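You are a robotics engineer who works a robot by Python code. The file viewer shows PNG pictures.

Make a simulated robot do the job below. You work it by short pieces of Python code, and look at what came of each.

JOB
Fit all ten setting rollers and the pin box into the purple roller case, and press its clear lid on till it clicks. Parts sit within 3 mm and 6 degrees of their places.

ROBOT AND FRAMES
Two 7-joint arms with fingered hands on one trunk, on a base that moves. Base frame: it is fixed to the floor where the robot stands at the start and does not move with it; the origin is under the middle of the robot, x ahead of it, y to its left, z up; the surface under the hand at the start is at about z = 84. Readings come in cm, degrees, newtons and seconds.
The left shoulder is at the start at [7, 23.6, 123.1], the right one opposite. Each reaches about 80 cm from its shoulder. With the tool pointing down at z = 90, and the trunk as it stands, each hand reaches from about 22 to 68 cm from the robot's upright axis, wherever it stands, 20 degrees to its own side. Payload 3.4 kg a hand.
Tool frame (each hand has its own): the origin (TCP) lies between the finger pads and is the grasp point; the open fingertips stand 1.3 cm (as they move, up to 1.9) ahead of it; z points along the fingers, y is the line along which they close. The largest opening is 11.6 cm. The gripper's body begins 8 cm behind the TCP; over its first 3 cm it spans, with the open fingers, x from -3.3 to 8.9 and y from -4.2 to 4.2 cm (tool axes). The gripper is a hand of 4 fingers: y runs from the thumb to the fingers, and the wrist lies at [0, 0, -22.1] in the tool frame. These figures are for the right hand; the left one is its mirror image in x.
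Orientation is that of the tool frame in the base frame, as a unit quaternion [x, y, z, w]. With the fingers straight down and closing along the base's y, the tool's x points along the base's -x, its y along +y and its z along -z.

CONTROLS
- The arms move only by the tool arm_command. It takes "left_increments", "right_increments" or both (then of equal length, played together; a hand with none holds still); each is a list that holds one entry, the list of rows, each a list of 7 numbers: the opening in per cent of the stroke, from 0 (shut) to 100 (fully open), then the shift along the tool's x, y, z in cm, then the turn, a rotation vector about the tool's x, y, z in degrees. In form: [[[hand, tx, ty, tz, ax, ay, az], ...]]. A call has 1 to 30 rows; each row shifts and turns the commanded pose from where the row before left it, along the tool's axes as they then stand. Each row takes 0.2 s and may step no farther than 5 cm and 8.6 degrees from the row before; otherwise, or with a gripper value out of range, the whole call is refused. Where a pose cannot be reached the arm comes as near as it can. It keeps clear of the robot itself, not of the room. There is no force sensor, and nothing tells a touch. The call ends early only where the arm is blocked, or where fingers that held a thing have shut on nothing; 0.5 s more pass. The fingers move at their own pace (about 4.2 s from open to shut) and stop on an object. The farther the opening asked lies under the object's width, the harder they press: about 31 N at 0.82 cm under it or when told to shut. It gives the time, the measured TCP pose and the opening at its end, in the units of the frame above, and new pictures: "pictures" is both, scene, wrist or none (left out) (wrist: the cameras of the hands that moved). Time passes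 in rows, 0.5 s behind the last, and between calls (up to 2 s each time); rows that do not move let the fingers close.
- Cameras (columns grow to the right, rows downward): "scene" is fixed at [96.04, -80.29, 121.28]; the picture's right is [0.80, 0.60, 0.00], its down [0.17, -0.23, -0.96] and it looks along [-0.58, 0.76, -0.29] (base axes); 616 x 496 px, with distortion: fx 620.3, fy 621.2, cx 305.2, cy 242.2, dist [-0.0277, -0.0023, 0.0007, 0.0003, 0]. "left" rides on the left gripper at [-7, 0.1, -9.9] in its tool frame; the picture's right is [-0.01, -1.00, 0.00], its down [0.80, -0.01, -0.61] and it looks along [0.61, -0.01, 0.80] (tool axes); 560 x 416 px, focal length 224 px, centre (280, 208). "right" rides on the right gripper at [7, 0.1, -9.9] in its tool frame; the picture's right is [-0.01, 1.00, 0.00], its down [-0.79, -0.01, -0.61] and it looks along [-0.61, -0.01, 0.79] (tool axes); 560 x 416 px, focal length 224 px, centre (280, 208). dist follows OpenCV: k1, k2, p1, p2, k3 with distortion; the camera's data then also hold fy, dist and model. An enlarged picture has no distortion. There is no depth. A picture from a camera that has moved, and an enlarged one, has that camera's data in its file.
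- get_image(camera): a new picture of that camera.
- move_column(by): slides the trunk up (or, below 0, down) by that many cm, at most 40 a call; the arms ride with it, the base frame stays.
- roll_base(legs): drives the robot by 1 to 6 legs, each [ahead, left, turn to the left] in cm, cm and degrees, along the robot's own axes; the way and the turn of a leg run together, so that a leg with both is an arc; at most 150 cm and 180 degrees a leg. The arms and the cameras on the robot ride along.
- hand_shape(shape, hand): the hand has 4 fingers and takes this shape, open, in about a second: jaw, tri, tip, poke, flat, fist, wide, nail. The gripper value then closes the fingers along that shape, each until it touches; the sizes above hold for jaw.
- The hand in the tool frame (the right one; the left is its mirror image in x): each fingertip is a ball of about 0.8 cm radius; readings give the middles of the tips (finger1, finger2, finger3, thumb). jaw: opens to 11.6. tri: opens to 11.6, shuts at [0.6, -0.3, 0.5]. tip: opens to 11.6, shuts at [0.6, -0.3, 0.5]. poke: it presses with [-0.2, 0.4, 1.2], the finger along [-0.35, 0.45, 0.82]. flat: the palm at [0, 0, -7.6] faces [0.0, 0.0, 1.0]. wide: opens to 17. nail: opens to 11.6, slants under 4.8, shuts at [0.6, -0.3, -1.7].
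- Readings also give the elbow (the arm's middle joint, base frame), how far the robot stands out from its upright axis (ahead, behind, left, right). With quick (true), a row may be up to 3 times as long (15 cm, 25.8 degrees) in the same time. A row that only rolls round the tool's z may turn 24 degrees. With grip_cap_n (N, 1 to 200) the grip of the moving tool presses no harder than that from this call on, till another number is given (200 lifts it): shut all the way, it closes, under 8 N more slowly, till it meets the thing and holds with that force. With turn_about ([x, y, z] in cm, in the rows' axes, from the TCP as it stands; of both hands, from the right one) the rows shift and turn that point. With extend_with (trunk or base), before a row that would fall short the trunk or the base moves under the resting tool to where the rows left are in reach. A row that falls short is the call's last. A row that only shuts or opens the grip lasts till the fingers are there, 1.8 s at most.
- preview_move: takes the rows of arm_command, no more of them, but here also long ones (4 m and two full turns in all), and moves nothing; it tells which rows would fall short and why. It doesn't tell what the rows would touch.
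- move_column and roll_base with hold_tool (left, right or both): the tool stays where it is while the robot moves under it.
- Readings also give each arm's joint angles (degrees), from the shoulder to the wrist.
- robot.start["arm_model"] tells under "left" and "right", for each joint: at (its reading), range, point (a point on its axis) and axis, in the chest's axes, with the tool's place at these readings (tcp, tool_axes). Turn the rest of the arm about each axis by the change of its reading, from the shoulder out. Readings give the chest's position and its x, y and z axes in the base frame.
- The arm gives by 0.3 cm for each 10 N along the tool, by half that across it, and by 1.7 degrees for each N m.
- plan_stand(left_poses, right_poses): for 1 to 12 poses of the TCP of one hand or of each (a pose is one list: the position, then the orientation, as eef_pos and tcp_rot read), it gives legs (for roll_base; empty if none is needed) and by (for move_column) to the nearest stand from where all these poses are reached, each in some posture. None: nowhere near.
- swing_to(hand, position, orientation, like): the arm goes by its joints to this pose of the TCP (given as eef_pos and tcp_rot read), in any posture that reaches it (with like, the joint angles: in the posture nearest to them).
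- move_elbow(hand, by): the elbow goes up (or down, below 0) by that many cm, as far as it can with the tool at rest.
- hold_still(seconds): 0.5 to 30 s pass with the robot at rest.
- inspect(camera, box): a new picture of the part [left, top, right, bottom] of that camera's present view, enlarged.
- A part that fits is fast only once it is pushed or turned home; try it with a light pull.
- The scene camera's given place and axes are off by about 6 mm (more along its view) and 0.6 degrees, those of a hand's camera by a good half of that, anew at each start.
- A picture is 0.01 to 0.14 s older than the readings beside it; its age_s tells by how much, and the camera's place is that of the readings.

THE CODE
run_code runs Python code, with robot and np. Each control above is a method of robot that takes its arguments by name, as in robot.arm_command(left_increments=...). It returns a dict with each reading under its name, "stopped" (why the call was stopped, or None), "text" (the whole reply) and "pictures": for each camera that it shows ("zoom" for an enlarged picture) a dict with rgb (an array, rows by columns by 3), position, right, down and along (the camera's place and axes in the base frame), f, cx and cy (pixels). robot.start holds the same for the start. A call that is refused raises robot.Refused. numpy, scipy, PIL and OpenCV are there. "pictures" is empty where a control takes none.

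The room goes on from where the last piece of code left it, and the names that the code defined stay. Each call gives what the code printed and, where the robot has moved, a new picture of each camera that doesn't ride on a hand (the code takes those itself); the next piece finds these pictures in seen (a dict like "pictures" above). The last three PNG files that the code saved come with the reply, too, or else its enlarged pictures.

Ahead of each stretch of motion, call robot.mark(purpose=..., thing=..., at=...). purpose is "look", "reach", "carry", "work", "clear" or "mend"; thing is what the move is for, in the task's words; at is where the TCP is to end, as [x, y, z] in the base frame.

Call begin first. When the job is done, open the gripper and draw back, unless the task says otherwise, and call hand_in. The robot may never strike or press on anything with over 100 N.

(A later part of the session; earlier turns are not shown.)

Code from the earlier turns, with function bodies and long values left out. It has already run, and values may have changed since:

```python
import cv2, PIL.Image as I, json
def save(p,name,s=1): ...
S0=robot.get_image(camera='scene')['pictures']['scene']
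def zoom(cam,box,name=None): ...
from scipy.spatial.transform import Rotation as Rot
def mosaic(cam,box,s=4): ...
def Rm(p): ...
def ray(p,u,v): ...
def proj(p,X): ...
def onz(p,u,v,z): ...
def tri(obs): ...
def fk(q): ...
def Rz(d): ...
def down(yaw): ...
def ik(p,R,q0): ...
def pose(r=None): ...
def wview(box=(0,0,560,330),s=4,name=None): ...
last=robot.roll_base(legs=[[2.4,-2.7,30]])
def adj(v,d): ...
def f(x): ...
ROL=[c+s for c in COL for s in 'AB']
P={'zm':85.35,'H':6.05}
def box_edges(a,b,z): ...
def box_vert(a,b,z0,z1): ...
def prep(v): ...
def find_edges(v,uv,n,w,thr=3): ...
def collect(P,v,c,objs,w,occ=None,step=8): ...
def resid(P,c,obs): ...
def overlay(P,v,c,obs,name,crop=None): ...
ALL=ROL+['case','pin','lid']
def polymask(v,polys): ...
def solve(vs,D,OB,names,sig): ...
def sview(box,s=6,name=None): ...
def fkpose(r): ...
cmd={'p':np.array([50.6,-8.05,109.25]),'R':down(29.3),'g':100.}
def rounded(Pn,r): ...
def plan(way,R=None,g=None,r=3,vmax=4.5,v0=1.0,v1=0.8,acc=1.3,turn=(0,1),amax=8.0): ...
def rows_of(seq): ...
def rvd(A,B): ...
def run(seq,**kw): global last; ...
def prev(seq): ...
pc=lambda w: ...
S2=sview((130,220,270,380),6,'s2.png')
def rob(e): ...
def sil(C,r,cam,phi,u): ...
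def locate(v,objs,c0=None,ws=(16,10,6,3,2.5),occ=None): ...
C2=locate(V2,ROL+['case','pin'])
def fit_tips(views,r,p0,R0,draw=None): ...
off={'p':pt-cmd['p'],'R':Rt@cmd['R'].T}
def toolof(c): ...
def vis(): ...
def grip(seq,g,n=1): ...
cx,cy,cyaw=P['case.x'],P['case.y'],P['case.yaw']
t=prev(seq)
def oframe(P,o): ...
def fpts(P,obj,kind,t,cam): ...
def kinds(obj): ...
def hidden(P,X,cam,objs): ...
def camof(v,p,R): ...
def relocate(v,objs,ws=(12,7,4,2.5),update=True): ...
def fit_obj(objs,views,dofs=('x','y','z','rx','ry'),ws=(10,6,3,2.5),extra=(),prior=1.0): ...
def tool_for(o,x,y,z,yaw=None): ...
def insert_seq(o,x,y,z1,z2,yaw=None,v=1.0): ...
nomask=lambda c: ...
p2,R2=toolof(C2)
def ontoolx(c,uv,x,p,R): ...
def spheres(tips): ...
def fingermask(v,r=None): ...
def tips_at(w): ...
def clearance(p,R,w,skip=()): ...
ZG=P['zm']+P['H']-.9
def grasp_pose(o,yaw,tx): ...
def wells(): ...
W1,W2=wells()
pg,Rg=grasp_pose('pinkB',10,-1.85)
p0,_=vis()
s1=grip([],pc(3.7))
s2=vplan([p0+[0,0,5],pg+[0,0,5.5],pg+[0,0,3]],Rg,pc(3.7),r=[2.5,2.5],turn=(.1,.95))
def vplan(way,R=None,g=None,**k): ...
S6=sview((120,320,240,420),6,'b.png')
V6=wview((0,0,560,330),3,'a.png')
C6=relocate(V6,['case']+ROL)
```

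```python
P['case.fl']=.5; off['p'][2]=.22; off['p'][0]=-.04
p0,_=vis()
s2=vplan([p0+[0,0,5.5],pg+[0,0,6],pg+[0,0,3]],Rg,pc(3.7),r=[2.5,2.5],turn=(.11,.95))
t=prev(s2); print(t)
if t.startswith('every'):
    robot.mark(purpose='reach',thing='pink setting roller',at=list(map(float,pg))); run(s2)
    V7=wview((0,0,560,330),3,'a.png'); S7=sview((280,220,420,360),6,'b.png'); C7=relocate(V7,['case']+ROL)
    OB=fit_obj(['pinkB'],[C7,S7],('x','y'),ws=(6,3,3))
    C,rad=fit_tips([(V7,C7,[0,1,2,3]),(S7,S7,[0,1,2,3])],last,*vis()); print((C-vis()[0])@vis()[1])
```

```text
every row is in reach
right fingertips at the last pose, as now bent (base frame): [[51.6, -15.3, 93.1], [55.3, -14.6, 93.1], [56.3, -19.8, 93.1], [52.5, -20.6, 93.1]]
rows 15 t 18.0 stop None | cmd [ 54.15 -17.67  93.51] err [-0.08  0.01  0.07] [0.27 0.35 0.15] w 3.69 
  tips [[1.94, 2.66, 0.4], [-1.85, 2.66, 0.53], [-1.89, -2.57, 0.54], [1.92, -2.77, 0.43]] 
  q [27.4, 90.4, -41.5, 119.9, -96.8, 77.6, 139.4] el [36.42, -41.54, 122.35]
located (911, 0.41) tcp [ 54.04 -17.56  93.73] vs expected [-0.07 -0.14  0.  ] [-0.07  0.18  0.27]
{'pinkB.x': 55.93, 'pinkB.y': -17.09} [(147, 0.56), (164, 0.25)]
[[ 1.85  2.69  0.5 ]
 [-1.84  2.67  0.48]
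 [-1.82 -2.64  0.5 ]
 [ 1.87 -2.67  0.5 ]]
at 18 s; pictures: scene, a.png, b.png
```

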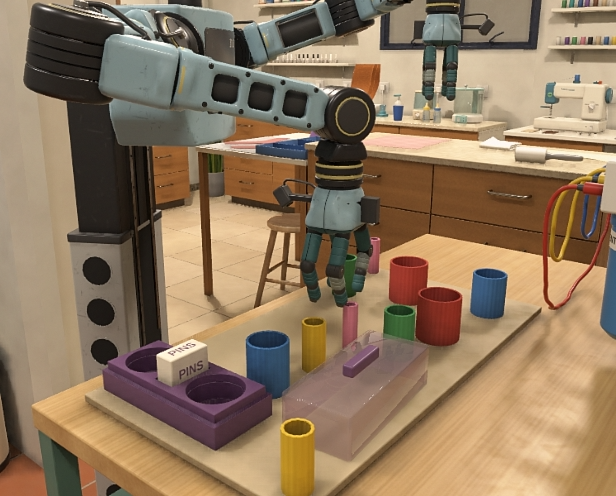

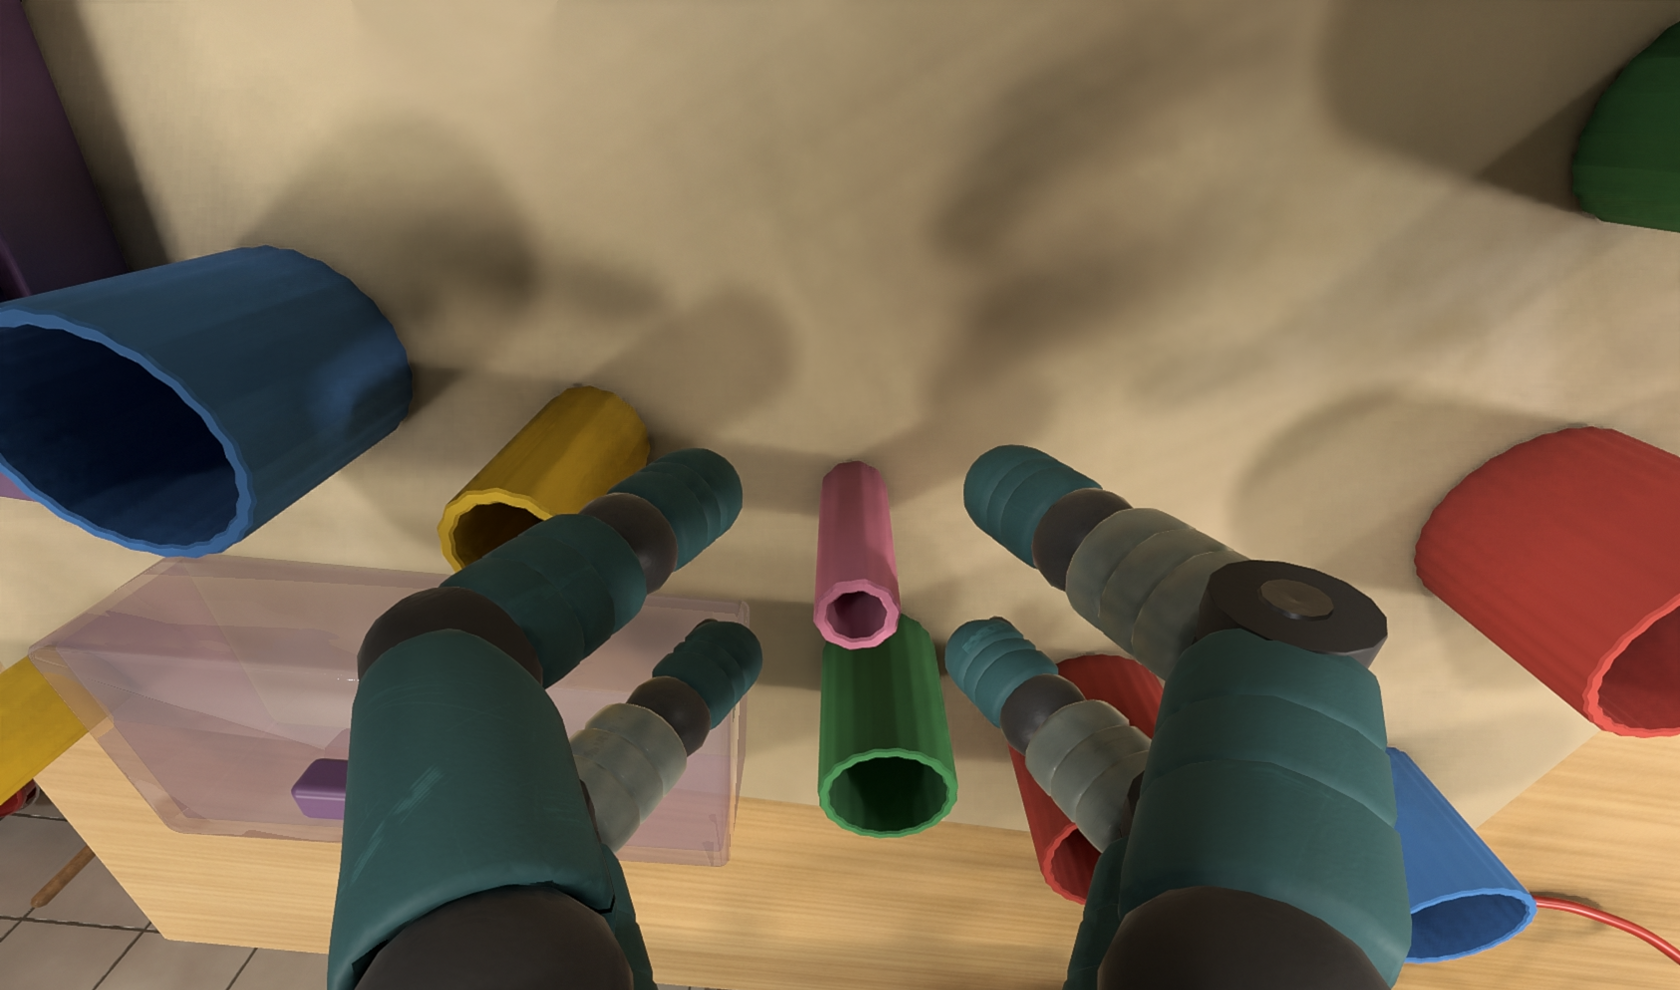

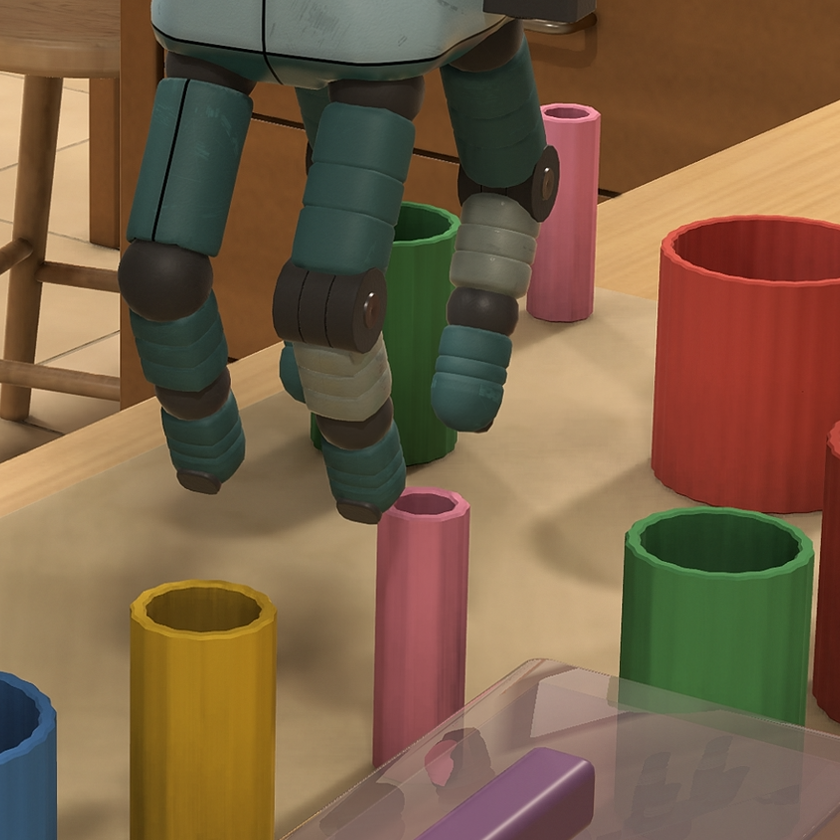

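```python
def descend_seq(o,yaw,tx,g):
    pg,Rg=grasp_pose(o,yaw,tx); h=vis()[0][2]-pg[2]; Rc=off['R'].T@Rg
    return grip([(pg+[0,0,h*u]-off['p'],Rc,cmd['g']) for u in(.78,.4,.1,0)],g)
run(descend_seq('pinkB',10,-1.84,pc(1.25)),grip_cap_n=5)
def sbox(X,w=70,up=90,dn=70):
    u,v=proj(S0,np.array(X,float))[0]; u,v=int(u),int(v); return (max(0,u-w),max(0,v-up),min(616,u+w),min(496,v+dn))
def both(v,s,name='a.png',crop=(480,230,1230,900)):
    a=v['rgb'][crop[1]:crop[3],crop[0]:crop[2]]; b=s['rgb']; h=max(a.shape[0],b.shape[0])
    pad=lambda m:np.pad(m,((0,h-m.shape[0]),(0,0),(0,0))); I.fromarray(np.hstack([pad(a),pad(b)])).save(name)
def check(o,dofs=('x','y','z','rx','ry'),ws=(10,6,3,3),update=True,box=None):
    global V,S,Cw,OB
    V=wview((0,0,560,330),3); S=sview(box or sbox(oframe(P,o)[0]+[0,0,3]),6); Cw=relocate(V,[k for k in ['case']+ROL if k!=o],update=update); fingermask(S)
    OB=fit_obj([o],[Cw,S],dofs,ws=ws); both(V,S)
check('pinkB')
```

```text
rows 5 t 20.2 stop None | cmd [ 54.23 -17.52  90.51] err [-0.24  0.03 -0.11] [-0.11  0.16 -0.15] w 1.32 
  tips [[1.96, 0.98, 0.35], [-1.9, 1.53, 0.5], [-1.94, -1.47, 0.4], [1.95, -1.18, 0.29]] 
  q [25.2, 87.3, -43.5, 118.2, -101.5, 75.3, 140.8] el [36.72, -41.3, 120.71]
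located (536, 0.33) tcp [ 54.01 -17.38  90.69] vs expected [-0.1   0.03 -0.04] [-0.46 -0.13 -0.22]
{'pinkB.x': 55.84, 'pinkB.y': -17.12, 'pinkB.z': 0.04, 'pinkB.rx': -1.25, 'pinkB.ry': 0.85} [(129, 0.48), (65, 0.13)]
at 20 s; pictures: scene, a.png
```

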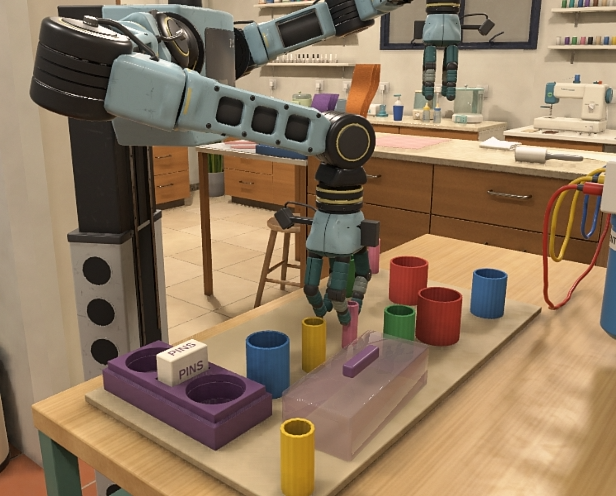

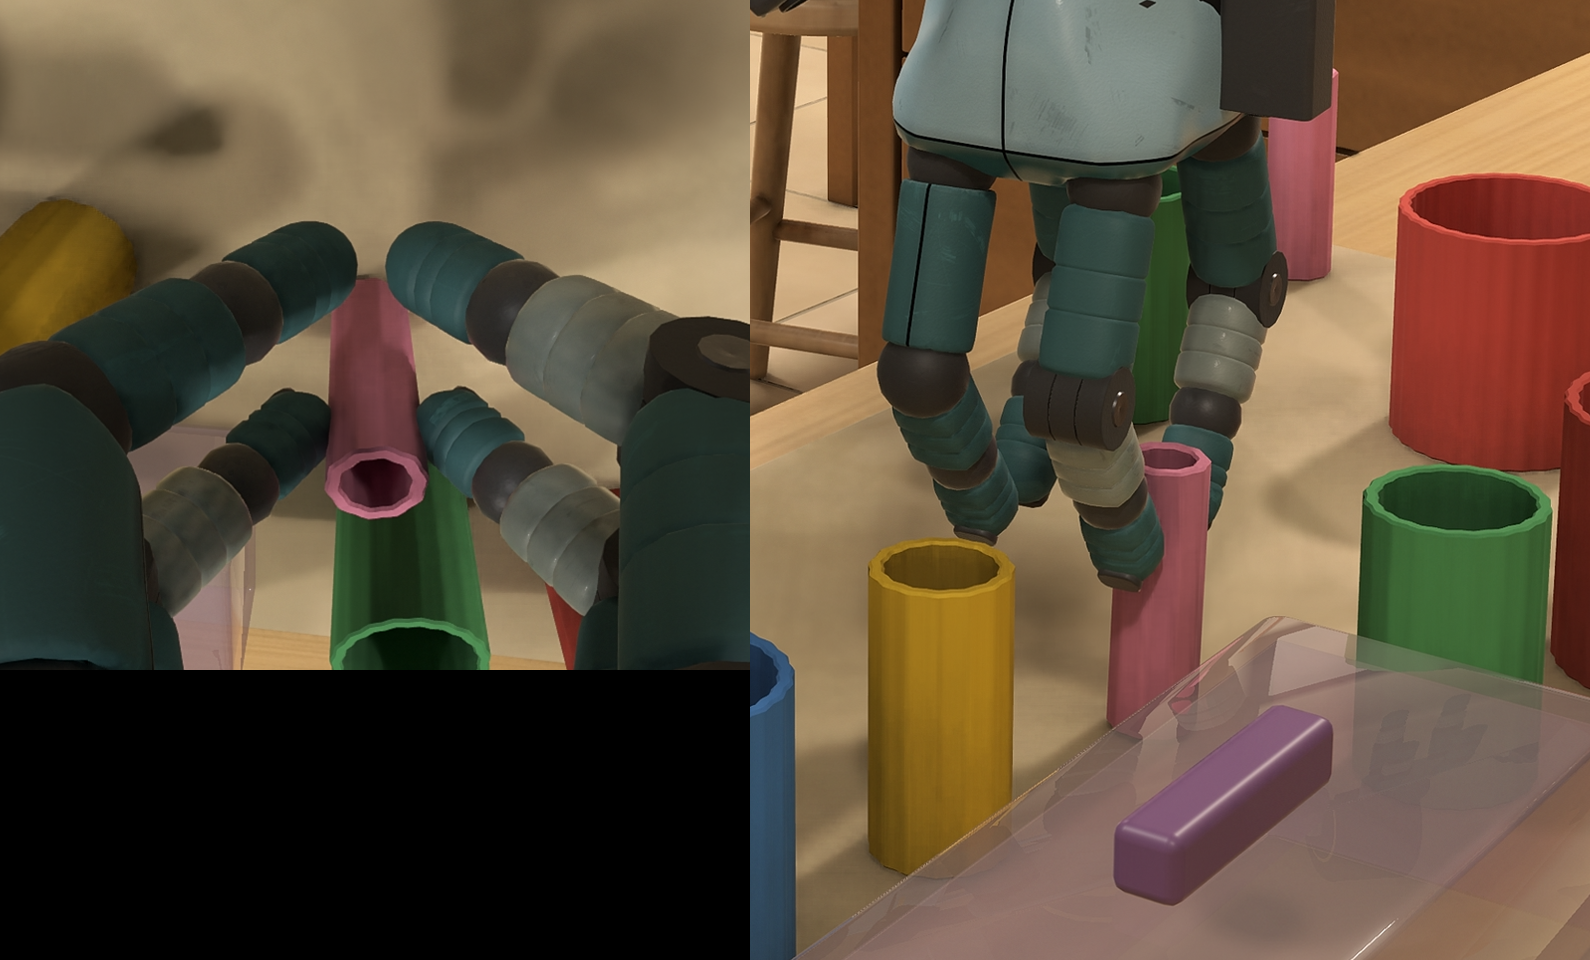

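```python
def inhand(o):
    po,Ro=oframe(P,o); p,R=vis(); return R.T@(po-p),R.T@Ro
def setobj(o,h):
    p,R=vis(); po=p+R@h[0]; Ro=R@h[1]; z=Ro[:,2]; ax=np.cross([0,0,1],z); rv=np.degrees(ax/max(np.linalg.norm(ax),1e-9)*np.arccos(np.clip(z[2],-1,1)))
    Y=Rot.from_rotvec(np.radians(rv)).as_matrix().T@Ro
    P.update({o+'.x':po[0],o+'.y':po[1],o+'.z':po[2]-P['zm'],o+'.rx':rv[0],o+'.ry':rv[1],o+'.yaw':np.degrees(np.arctan2(Y[1,0],Y[0,0]))})
def dist_to(o,C):
    po,Ro=oframe(P,o); q=(C-po)@Ro
    if o in ROL: return np.hypot(np.maximum(np.hypot(q[:,0],q[:,1])-P[o[:-1]+'.rs'],0),np.maximum(q[:,2]-P['H'],0))
    d=np.linalg.norm(np.maximum(np.abs(q)-[P[o+'.a'],P[o+'.b'],P[o+'.h']],0),axis=1)
    if o=='lid': d=np.minimum(d,np.linalg.norm(np.maximum(np.abs(q)-[3.1,.7,6.1],0),axis=1))
    return d
def pathclear(seq,held=None,w=None):
    out=[]; h=inhand(held) if held else None; a=np.linspace(0,2*np.pi,24)
    for p,R,g in seq:
        p=p+off['p']; R=off['R']@R; c=clearance(p,R,w or g*.116,skip=(held,))[0]
        if held:
            r=P[held[:-1]+'.rs']; C=p+(h[0]+np.stack([r*np.cos(a),r*np.sin(a),0*a],1)@h[1].T)@R.T
            c=min([c]+[(o,round(float(dist_to(o,C).min()),1)) for o in ALL if o not in(held,'case')],key=lambda x:x[1])
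        out.append('%s %.1f'%c)
    return out
def carry_seq(o,W,zend,yaw,up=9.5,r=(3,2.5)):
    h=inhand(o); R=down(yaw); pe=np.r_[W[:2],P['zm']+zend]-R@h[0]; p0,_=vis()
    return vplan([p0+[0,0,up],np.r_[pe[:2],p0[2]+up],pe],R,r=list(r),turn=(.15,.9),v0=.8,v1=.7,vmax=4.2),h
seq,h=carry_seq('pinkB',W1,2.0,cyaw); print(pathclear(seq,'pinkB',1.5)); t=prev(seq); print(t)
if t.startswith('every'):
    robot.mark(purpose='carry',thing='pink setting roller',at=[float(W1[0]-1.85),float(W1[1]),ZG+.5]); run(seq); setobj('pinkB',h); check('pinkB'); print(W1)
```

```text
['yellowB 2.6', 'yellowB 3.3', 'greenB 3.5', 'greenB 4.6', 'yellowB 3.7', 'yellowB 3.5', 'blueB 4.1', 'blueB 4.4', 'pin 3.6', 'pin 3.8', 'pin 3.0', 'pin 3.0', 'case 2.9', 'case 2.4']
every row is in reach
right fingertips at the last pose, as now bent (base frame): [[40.0, -38.2, 92.1], [43.8, -37.9, 92.0], [43.7, -41.1, 92.0], [40.0, -40.7, 92.1]]
rows 14 t 23.7 stop None | cmd [ 42.1  -39.55  92.47] err [-0.3   0.21 -0.1 ] [0.22 0.29 0.15] w 1.32 
  tips [[1.91, 1.39, 0.48], [-1.9, 1.56, 0.51], [-1.94, -1.48, 0.46], [1.85, -1.37, 0.35]] 
  q [44.0, 136.4, -89.6, 128.4, -81.1, 44.7, 108.9] el [20.05, -43.71, 135.75]
located (495, 0.28) tcp [ 41.96 -39.17  92.64] vs expected [ 0.07  0.24 -0.01] [0.3  0.08 0.12]
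{'pinkB.x': 43.76, 'pinkB.y': -39.21, 'pinkB.z': 1.95, 'pinkB.rx': -0.16, 'pinkB.ry': 1.61} [(117, 0.42), (73, 0.23)]
[ 43.73 -39.47  85.45]
at 24 s; pictures: scene, a.png
```

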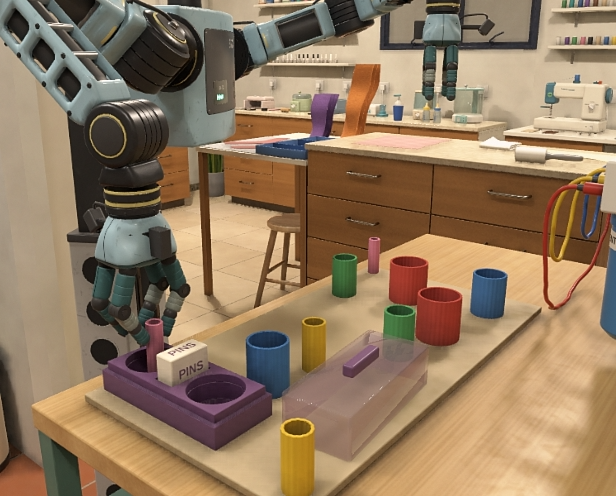

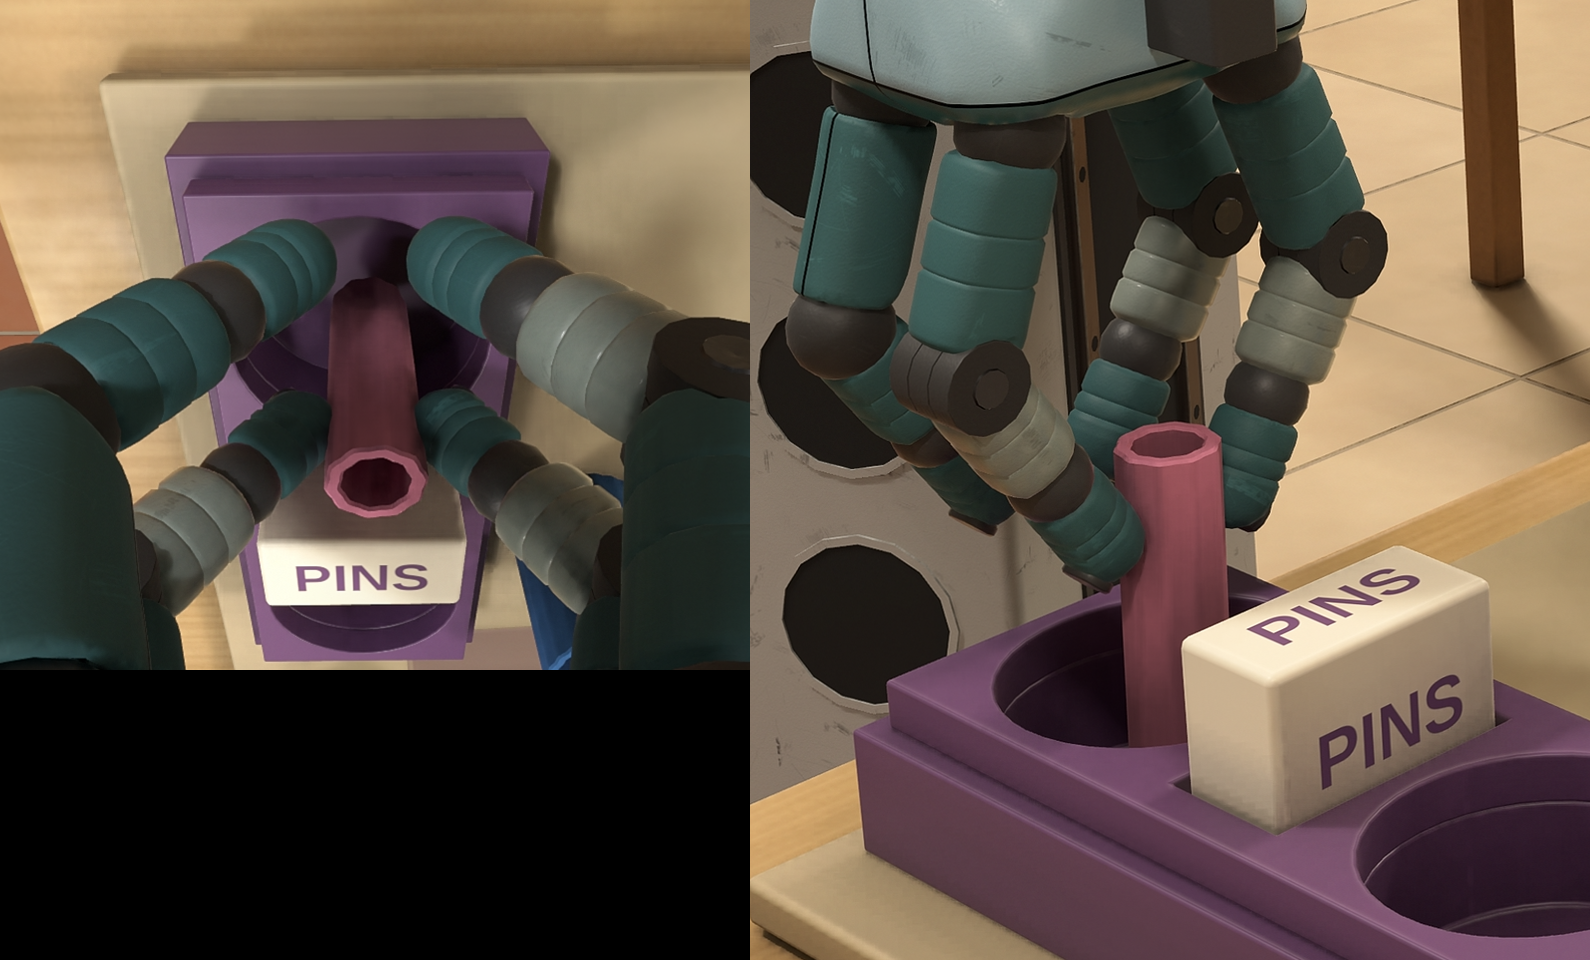

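```python
h=inhand('pinkB'); run(insert_seq('pinkB',W1[0],W1[1],1.5,.53,v=.7)); setobj('pinkB',h); check('pinkB',ws=(6,3,3)); print(W1)
```

```text
rows 4 t 25.0 stop None | cmd [ 41.92 -39.82  91.  ] err [-0.36  0.03  0.11] [0.15 0.18 0.14] w 1.3 
  tips [[1.91, 1.39, 0.48], [-1.9, 1.56, 0.51], [-1.94, -1.48, 0.46], [1.85, -1.37, 0.35]] 
  q [45.0, 135.5, -93.3, 127.9, -84.2, 41.1, 109.6] el [20.16, -43.88, 135.22]
located (451, 0.26) tcp [ 41.83 -39.54  91.32] vs expected [ 0.04 -0.09  0.14] [ 0.03 -0.03 -0.01]
{'pinkB.x': 43.64, 'pinkB.y': -39.62, 'pinkB.z': 0.59, 'pinkB.rx': -1.46, 'pinkB.ry': 0.63} [(60, 1.01), (42, 0.44)]
[ 43.73 -39.47  85.45]
at 25 s; pictures: scene, a.png
```

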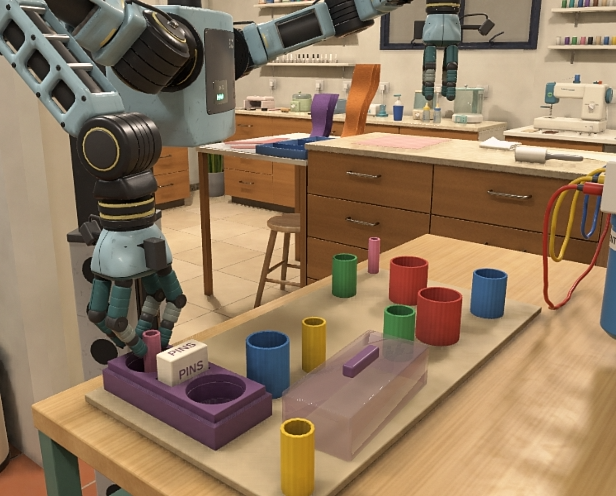

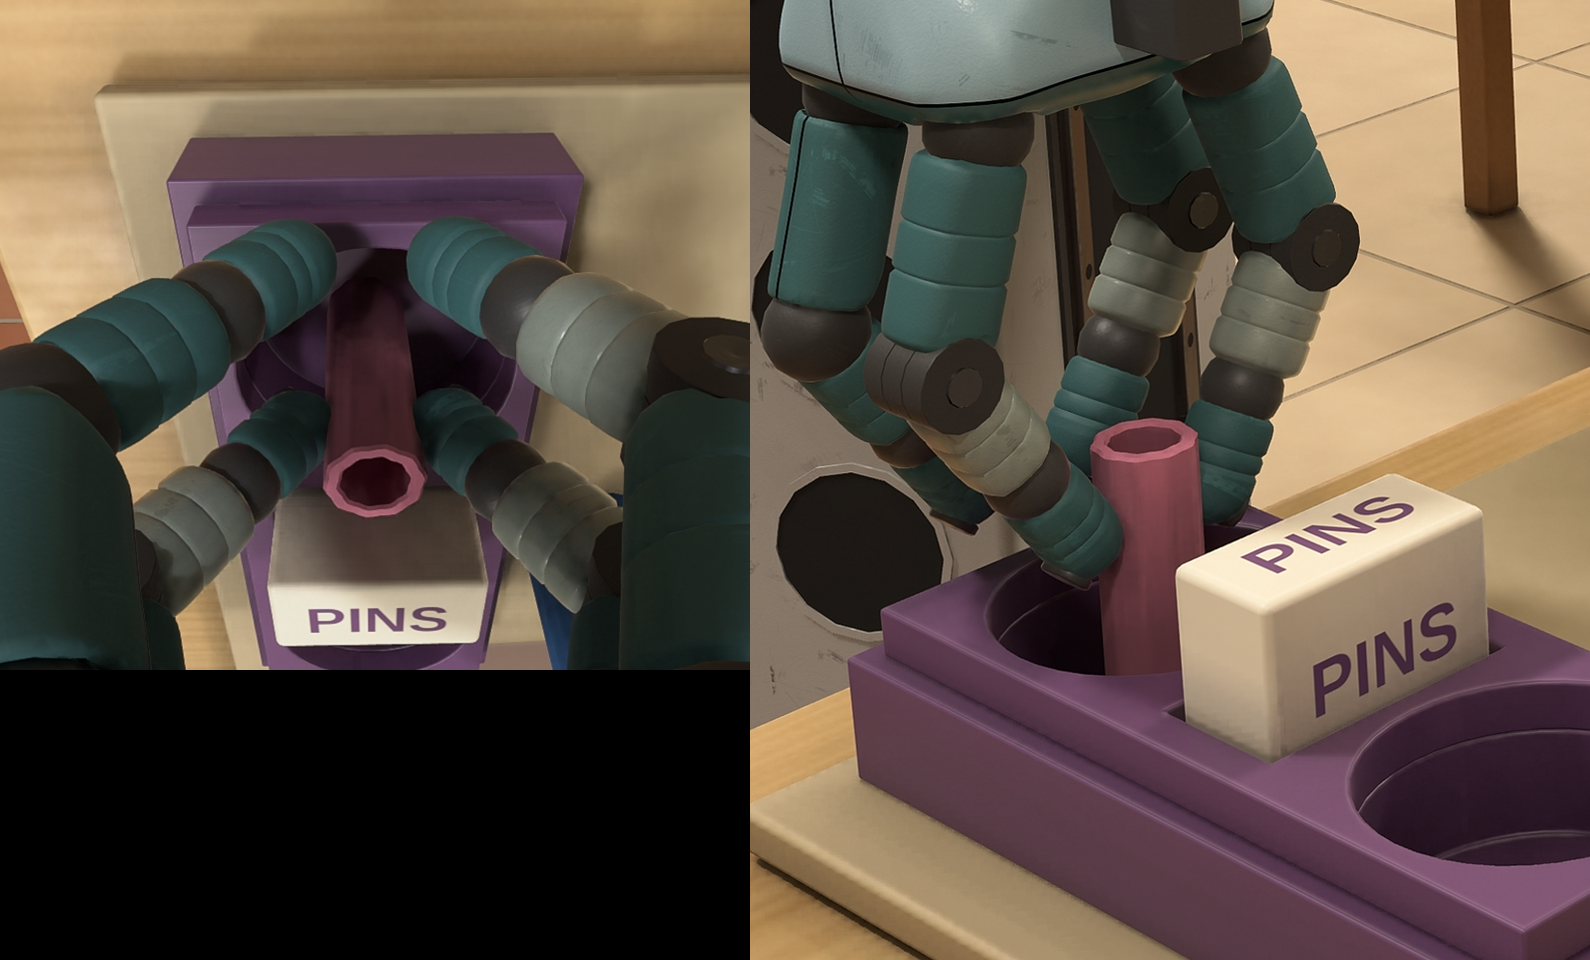

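```python
find_edges.__defaults__=(1.3,)
def show(OB,name='a.png',crop=(660,400,1050,800),k=2):
    ims=[]
    for c,ob in OB:
        im=np.clip(np.sqrt(c['rgb']/255.)*290,0,255).astype(np.uint8); s=k if c['cam']=='right' else 1
        im=cv2.resize(im,None,fx=s,fy=s,interpolation=cv2.INTER_CUBIC)
        for o,kk,t,e,n in ob:
            for a in proj(c,fpts(P,o,kk,t[::2],c['position']))*s: cv2.circle(im,(int((a[0]-.5)*16),int((a[1]-.5)*16)),18,(0,255,255),-1,cv2.LINE_AA,4)
        if c['cam']=='right': im=im[crop[1]*s:crop[3]*s,crop[0]*s:crop[2]*s]
        ims.append(im)
    h=max(i.shape[0] for i in ims); I.fromarray(np.hstack([np.pad(m,((0,h-m.shape[0]),(0,0),(0,0))) for m in ims])).save(name)
setobj('pinkB',h); print(oframe(P,'pinkB')[0])
OB=fit_obj(['pinkB'],[nomask(Cw),S],ws=(6,4,3,3)); show(OB)
```

```text
[ 43.78 -39.56  86.13]
{'pinkB.x': 43.78, 'pinkB.y': -39.64, 'pinkB.z': 0.65, 'pinkB.rx': -0.56, 'pinkB.ry': 0.01} [(126, 0.55), (44, 0.38)]
at 25 s; pictures: a.png
```

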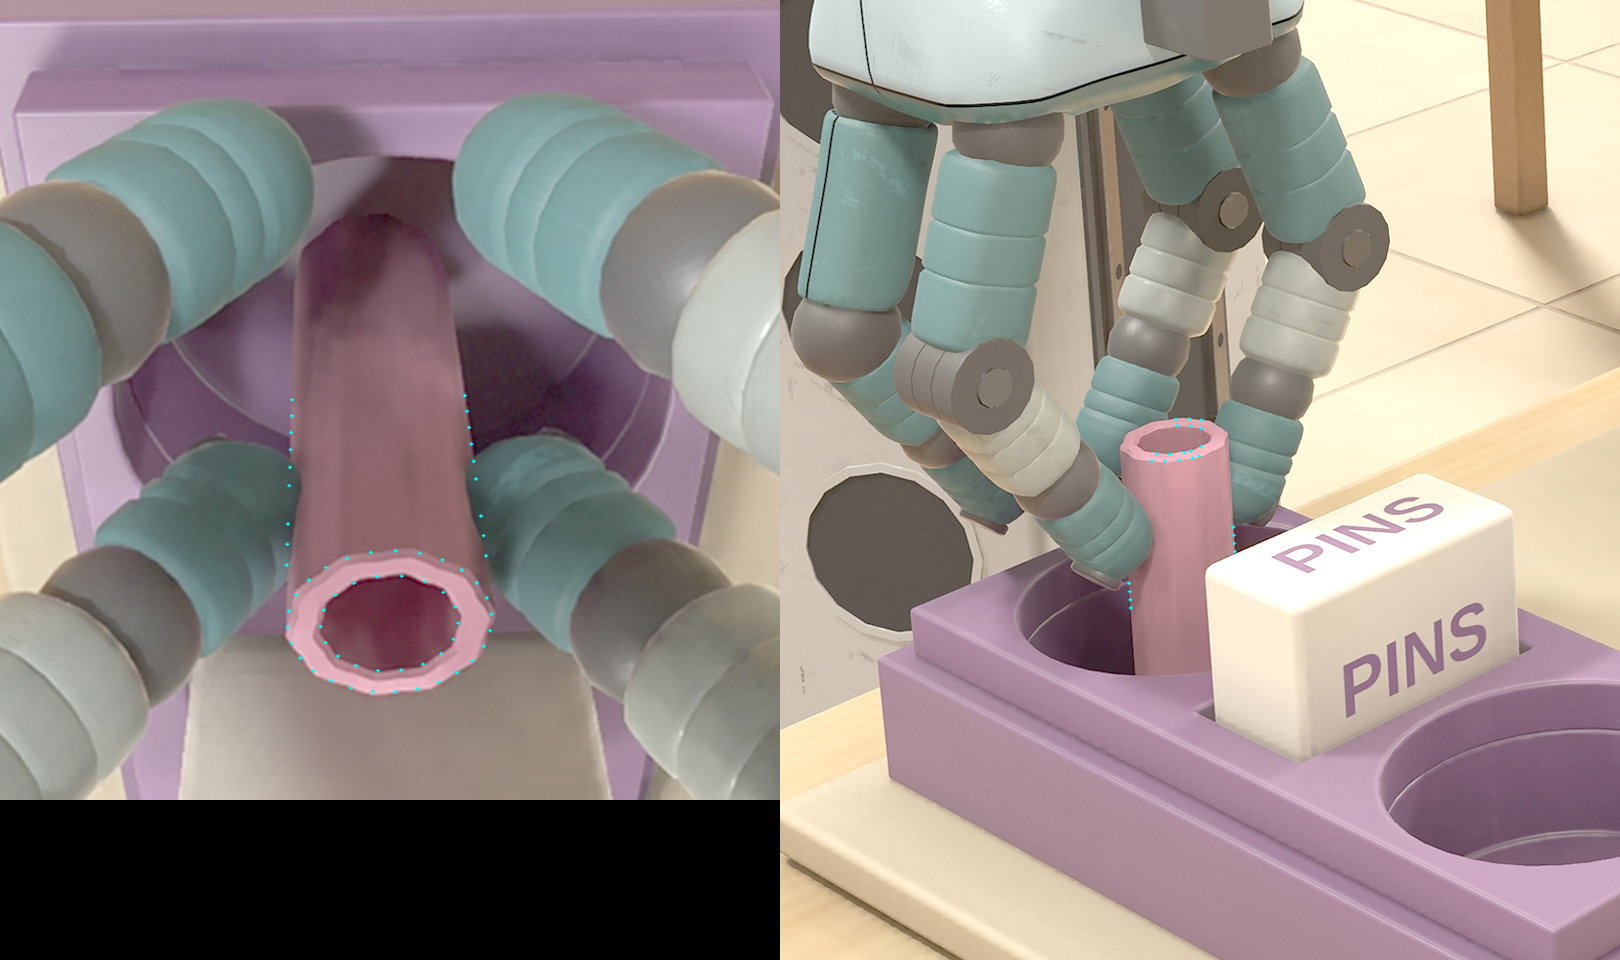

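```python
def hidden(P,X,cam,objs):
    s=np.r_[np.arange(.15,8,.08),np.arange(8,30,.2)]; d=cam-X; L=np.linalg.norm(d,axis=1,keepdims=True); d=d/L
    Q=X[:,None]+d[:,None]*np.minimum(s[None],L)[...,None]; h=np.zeros(len(X),bool); e=.03
    for o in objs:
        p,R=oframe(P,o); q=(Q-p)@R; z=q[...,2]; ax,ay=np.abs(q[...,0]),np.abs(q[...,1])
        if o in ROL: rr=np.hypot(ax,ay); m=(rr<P[o[:-1]+'.ro']-e)&(rr>P[o[:-1]+'.ri']+e)&(z<P['H']-e)
        else:
            m=(ax<P[o+'.a']-e)&(ay<P[o+'.b']-e)&(z<P[o+'.h']-e)
            if o=='case':
                m|=(ax<P[o+'.A']-e)&(ay<P[o+'.B']-e)&(z<P[o+'.hs']-e)
                m&=~(((np.hypot(ax-P['case.wo'],ay)<P['case.wr'])|((ax<P['case.sa'])&(ay<P['case.sb'])))&(z>.4))
            if o=='lid' and 'lid.ha' in P: m|=(ax<P[o+'.ha']-e)&(ay<P[o+'.hb']-e)&(z<P[o+'.hh']-e)
        h|=(m&(z>e)).any(1)
    p,R=vis()
    for C,r in spheres(last['right_fingertips']):
        w=p+R@C-X; a=np.maximum((w*d).sum(1),0); h|=np.linalg.norm(w-d*a[:,None],axis=1)<r+.06
    return h
def fingermask(v,r=None): v.pop('mask',None)
S.pop('mask',None)
Cw=relocate(V,[k for k in ['case']+ROL if k!='pinkB']); setobj('pinkB',h)
OB=fit_obj(['pinkB'],[Cw,S],ws=(6,4,3,3)); show(OB); print(W1)
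```

```text
located (453, 0.26) tcp [ 41.83 -39.54  91.32] vs expected [ 0.  0. -0.] [ 0.  0. -0.]
{'pinkB.x': 43.8, 'pinkB.y': -39.66, 'pinkB.z': 0.65, 'pinkB.rx': -0.76, 'pinkB.ry': -0.17} [(151, 0.48), (126, 0.36)]
[ 43.73 -39.47  85.45]
at 25 s; pictures: a.png
```

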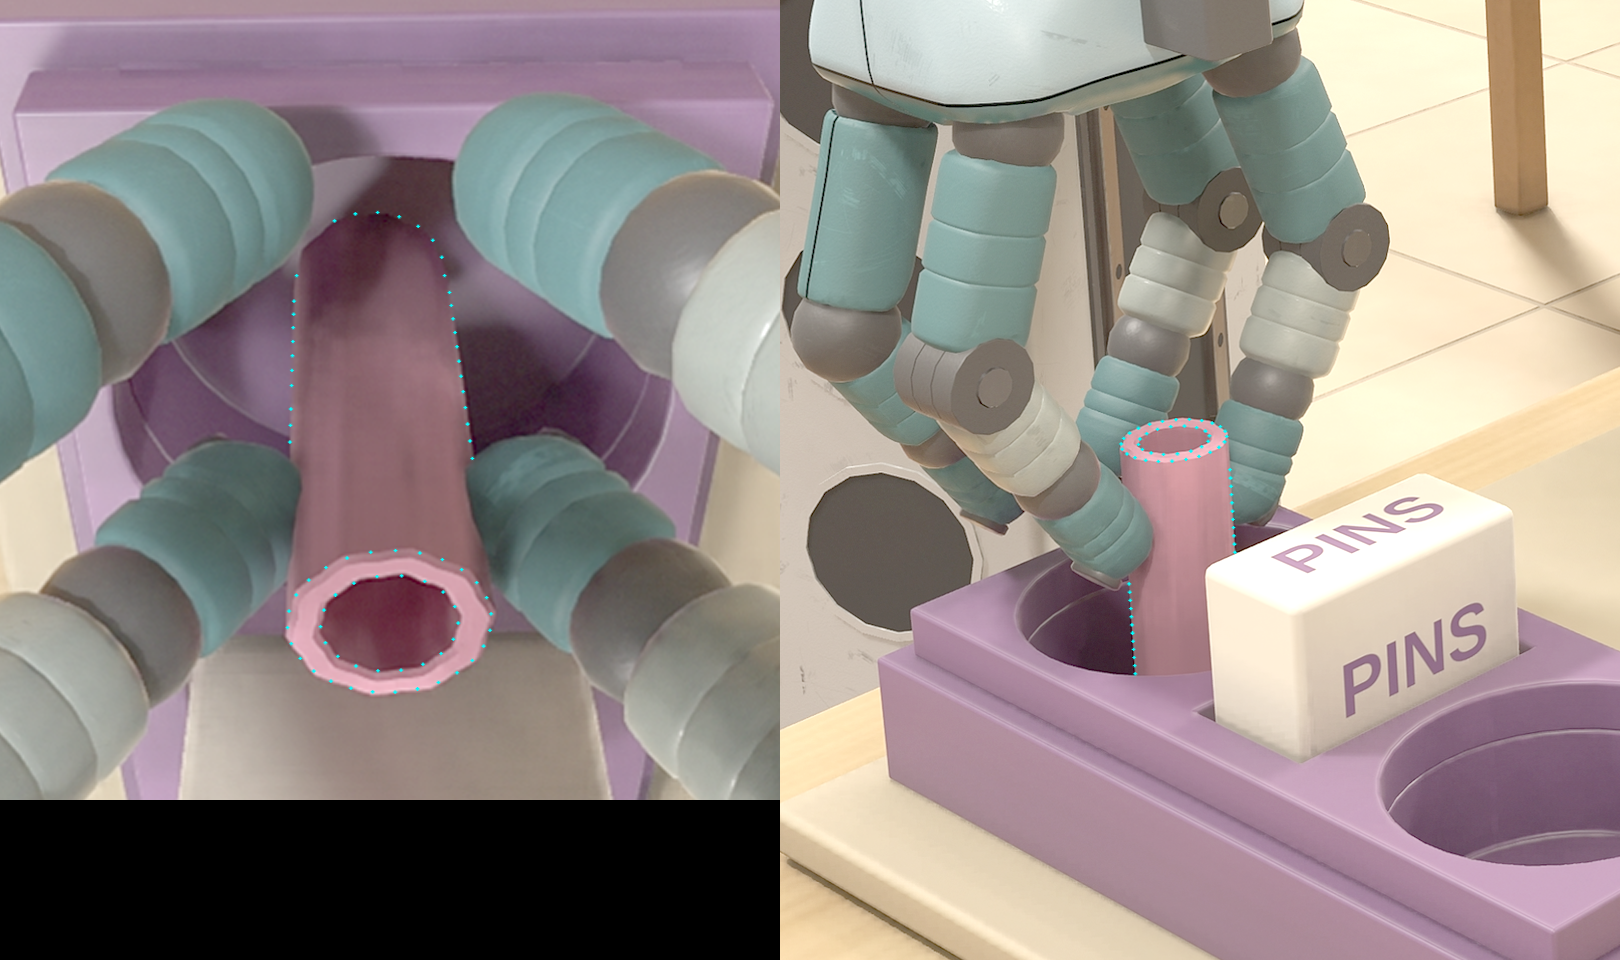

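```python
def nudge(o,x,y,z):
    po,_=oframe(P,o); d=np.array([x,y,P['zm']+z])-po
    return [(cmd['p']+d*[1,1,0],cmd['R'],cmd['g']),(cmd['p']+d,cmd['R'],cmd['g'])]
def check(o,dofs=('x','y','z','rx','ry'),ws=(10,6,3,3),update=True,box=None):
    global V,S,Cw,OB
    V=wview((0,0,560,330),3); S=sview(box or sbox(oframe(P,o)[0]+[0,0,3],60,75,60),6); Cw=relocate(V,[k for k in ['case']+ROL if k!=o],update=update)
    OB=fit_obj([o],[Cw,S],dofs,ws=ws); show(OB,crop=(630,380,1080,790)); hh=inhand(o); print('in hand',hh[0],np.degrees(hh[1][:2,2]))
h=inhand('pinkB'); print(h[0],np.degrees(h[1][:2,2])); run(nudge('pinkB',W1[0],W1[1],.52)); setobj('pinkB',h); check('pinkB',ws=(6,3,3)); print(W1)
```

```text
[-1.83 -0.12  5.27] [-1.37  1.29]
rows 2 t 25.7 stop None | cmd [ 41.85 -39.63  90.87] err [-0.24  0.06  0.04] [0.15 0.18 0.14] w 1.29 
  tips [[1.91, 1.39, 0.48], [-1.94, 1.36, 0.51], [-1.89, -1.61, 0.48], [1.85, -1.37, 0.35]] 
  q [44.8, 135.4, -93.2, 128.3, -84.7, 40.9, 110.3] el [20.3, -43.95, 135.43]
located (449, 0.25) tcp [ 41.76 -39.34  91.23] vs expected [0.   0.   0.04] [-0.05  0.01 -0.  ]
{'pinkB.x': 43.74, 'pinkB.y': -39.36, 'pinkB.z': 0.55, 'pinkB.rx': 1.08, 'pinkB.ry': -0.37} [(155, 0.51), (123, 0.47)]
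in hand [-1.85 -0.01  5.27] [-1.2 -0.6]
[ 43.73 -39.47  85.45]
at 26 s; pictures: scene, a.png
```

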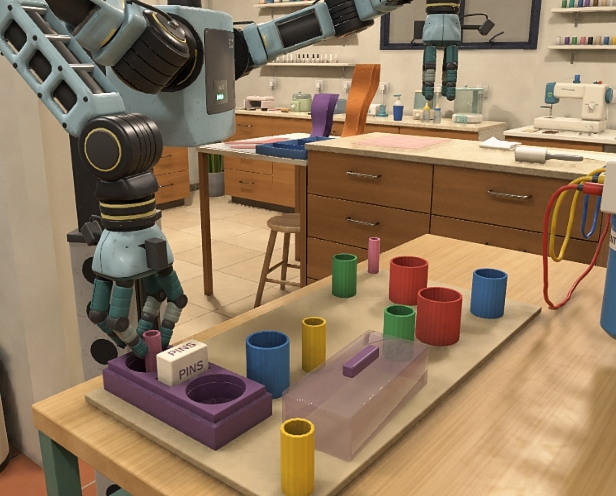

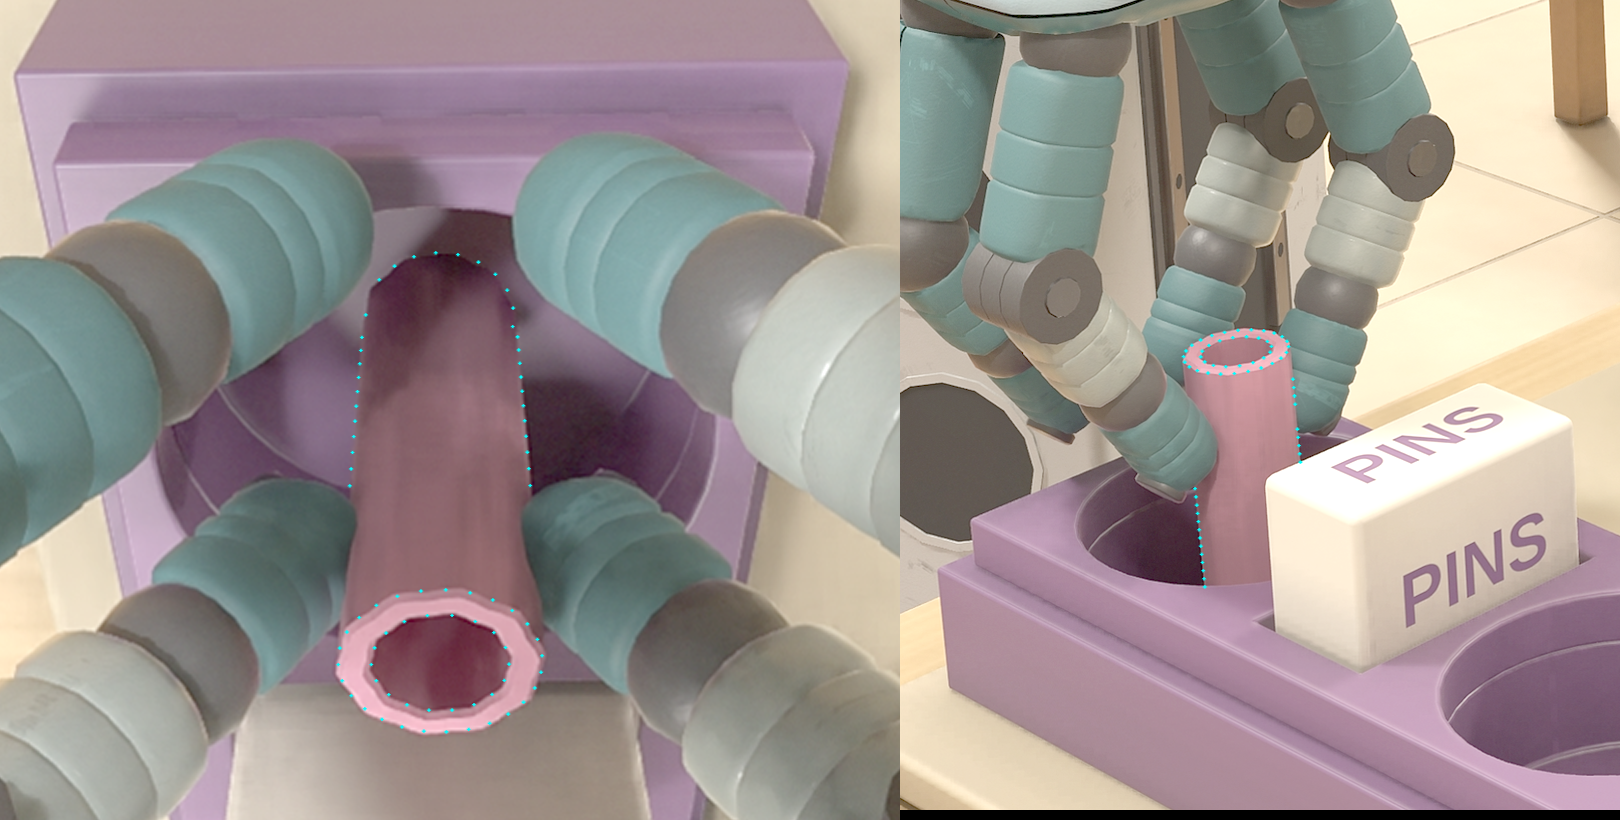

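```python
robot.mark(purpose='clear',thing='pink setting roller',at=list(map(float,vis()[0]))); run(grip([],pc(4.6)))
P.update({'pinkB.rx':0,'pinkB.ry':0}); check('pinkB',ws=(8,5,3,3)); print(W1)
for yaw in (0,10,20,30): print(yaw,clearance(*grasp_pose('yellowB',yaw,-1.85),4.6),clearance(*grasp_pose('yellowB',yaw,0),3.4))
```

```text
rows 1 t 26.7 stop None | cmd [ 41.85 -39.63  90.87] err [-0.23  0.07  0.04] [0.15 0.18 0.14] w 4.61 
  tips [[1.93, 3.06, 0.58], [-1.85, 3.03, 0.42], [-1.9, -3.1, 0.34], [1.93, -3.1, 0.36]] 
  q [44.8, 135.4, -93.2, 128.3, -84.7, 40.9, 110.3] el [20.25, -44.07, 135.17]
located (635, 0.27) tcp [ 41.76 -39.35  91.22] vs expected [ 0.01 -0.   -0.01] [ 0.03 -0.01  0.02]
{'pinkB.x': 43.66, 'pinkB.y': -39.11, 'pinkB.z': 0.52, 'pinkB.rx': 0.41, 'pinkB.ry': 0.5} [(181, 0.78), (151, 0.29)]
in hand [-1.74  0.24  5.3 ] [-2.06  0.11]
[ 43.73 -39.47  85.45]
0 [('blueB', 0.33), ('yellowB', 0.8), ('lid', 4.05), ('greenB', 5.56)] [('blueB', 0.59), ('yellowB', 0.82), ('lid', 2.25), ('greenB', 4.49)]
10 [('blueB', 0.1), ('yellowB', 0.8), ('lid', 3.87), ('greenB', 6.17)] [('blueB', 0.3), ('yellowB', 0.82), ('lid', 2.11), ('greenB', 4.78)]
20 [('blueB', -0.61), ('yellowB', 0.8), ('lid', 3.32), ('case', 6.47)] [('blueB', 0.19), ('yellowB', 0.82), ('lid', 1.73), ('greenB', 5.21)]
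30 [('blueB', -0.87), ('yellowB', 0.8), ('lid', 2.78), ('case', 6.2)] [('blueB', 0.3), ('yellowB', 0.82), ('lid', 1.42), ('greenB', 5.73)]
at 27 s; pictures: scene, a.png
```

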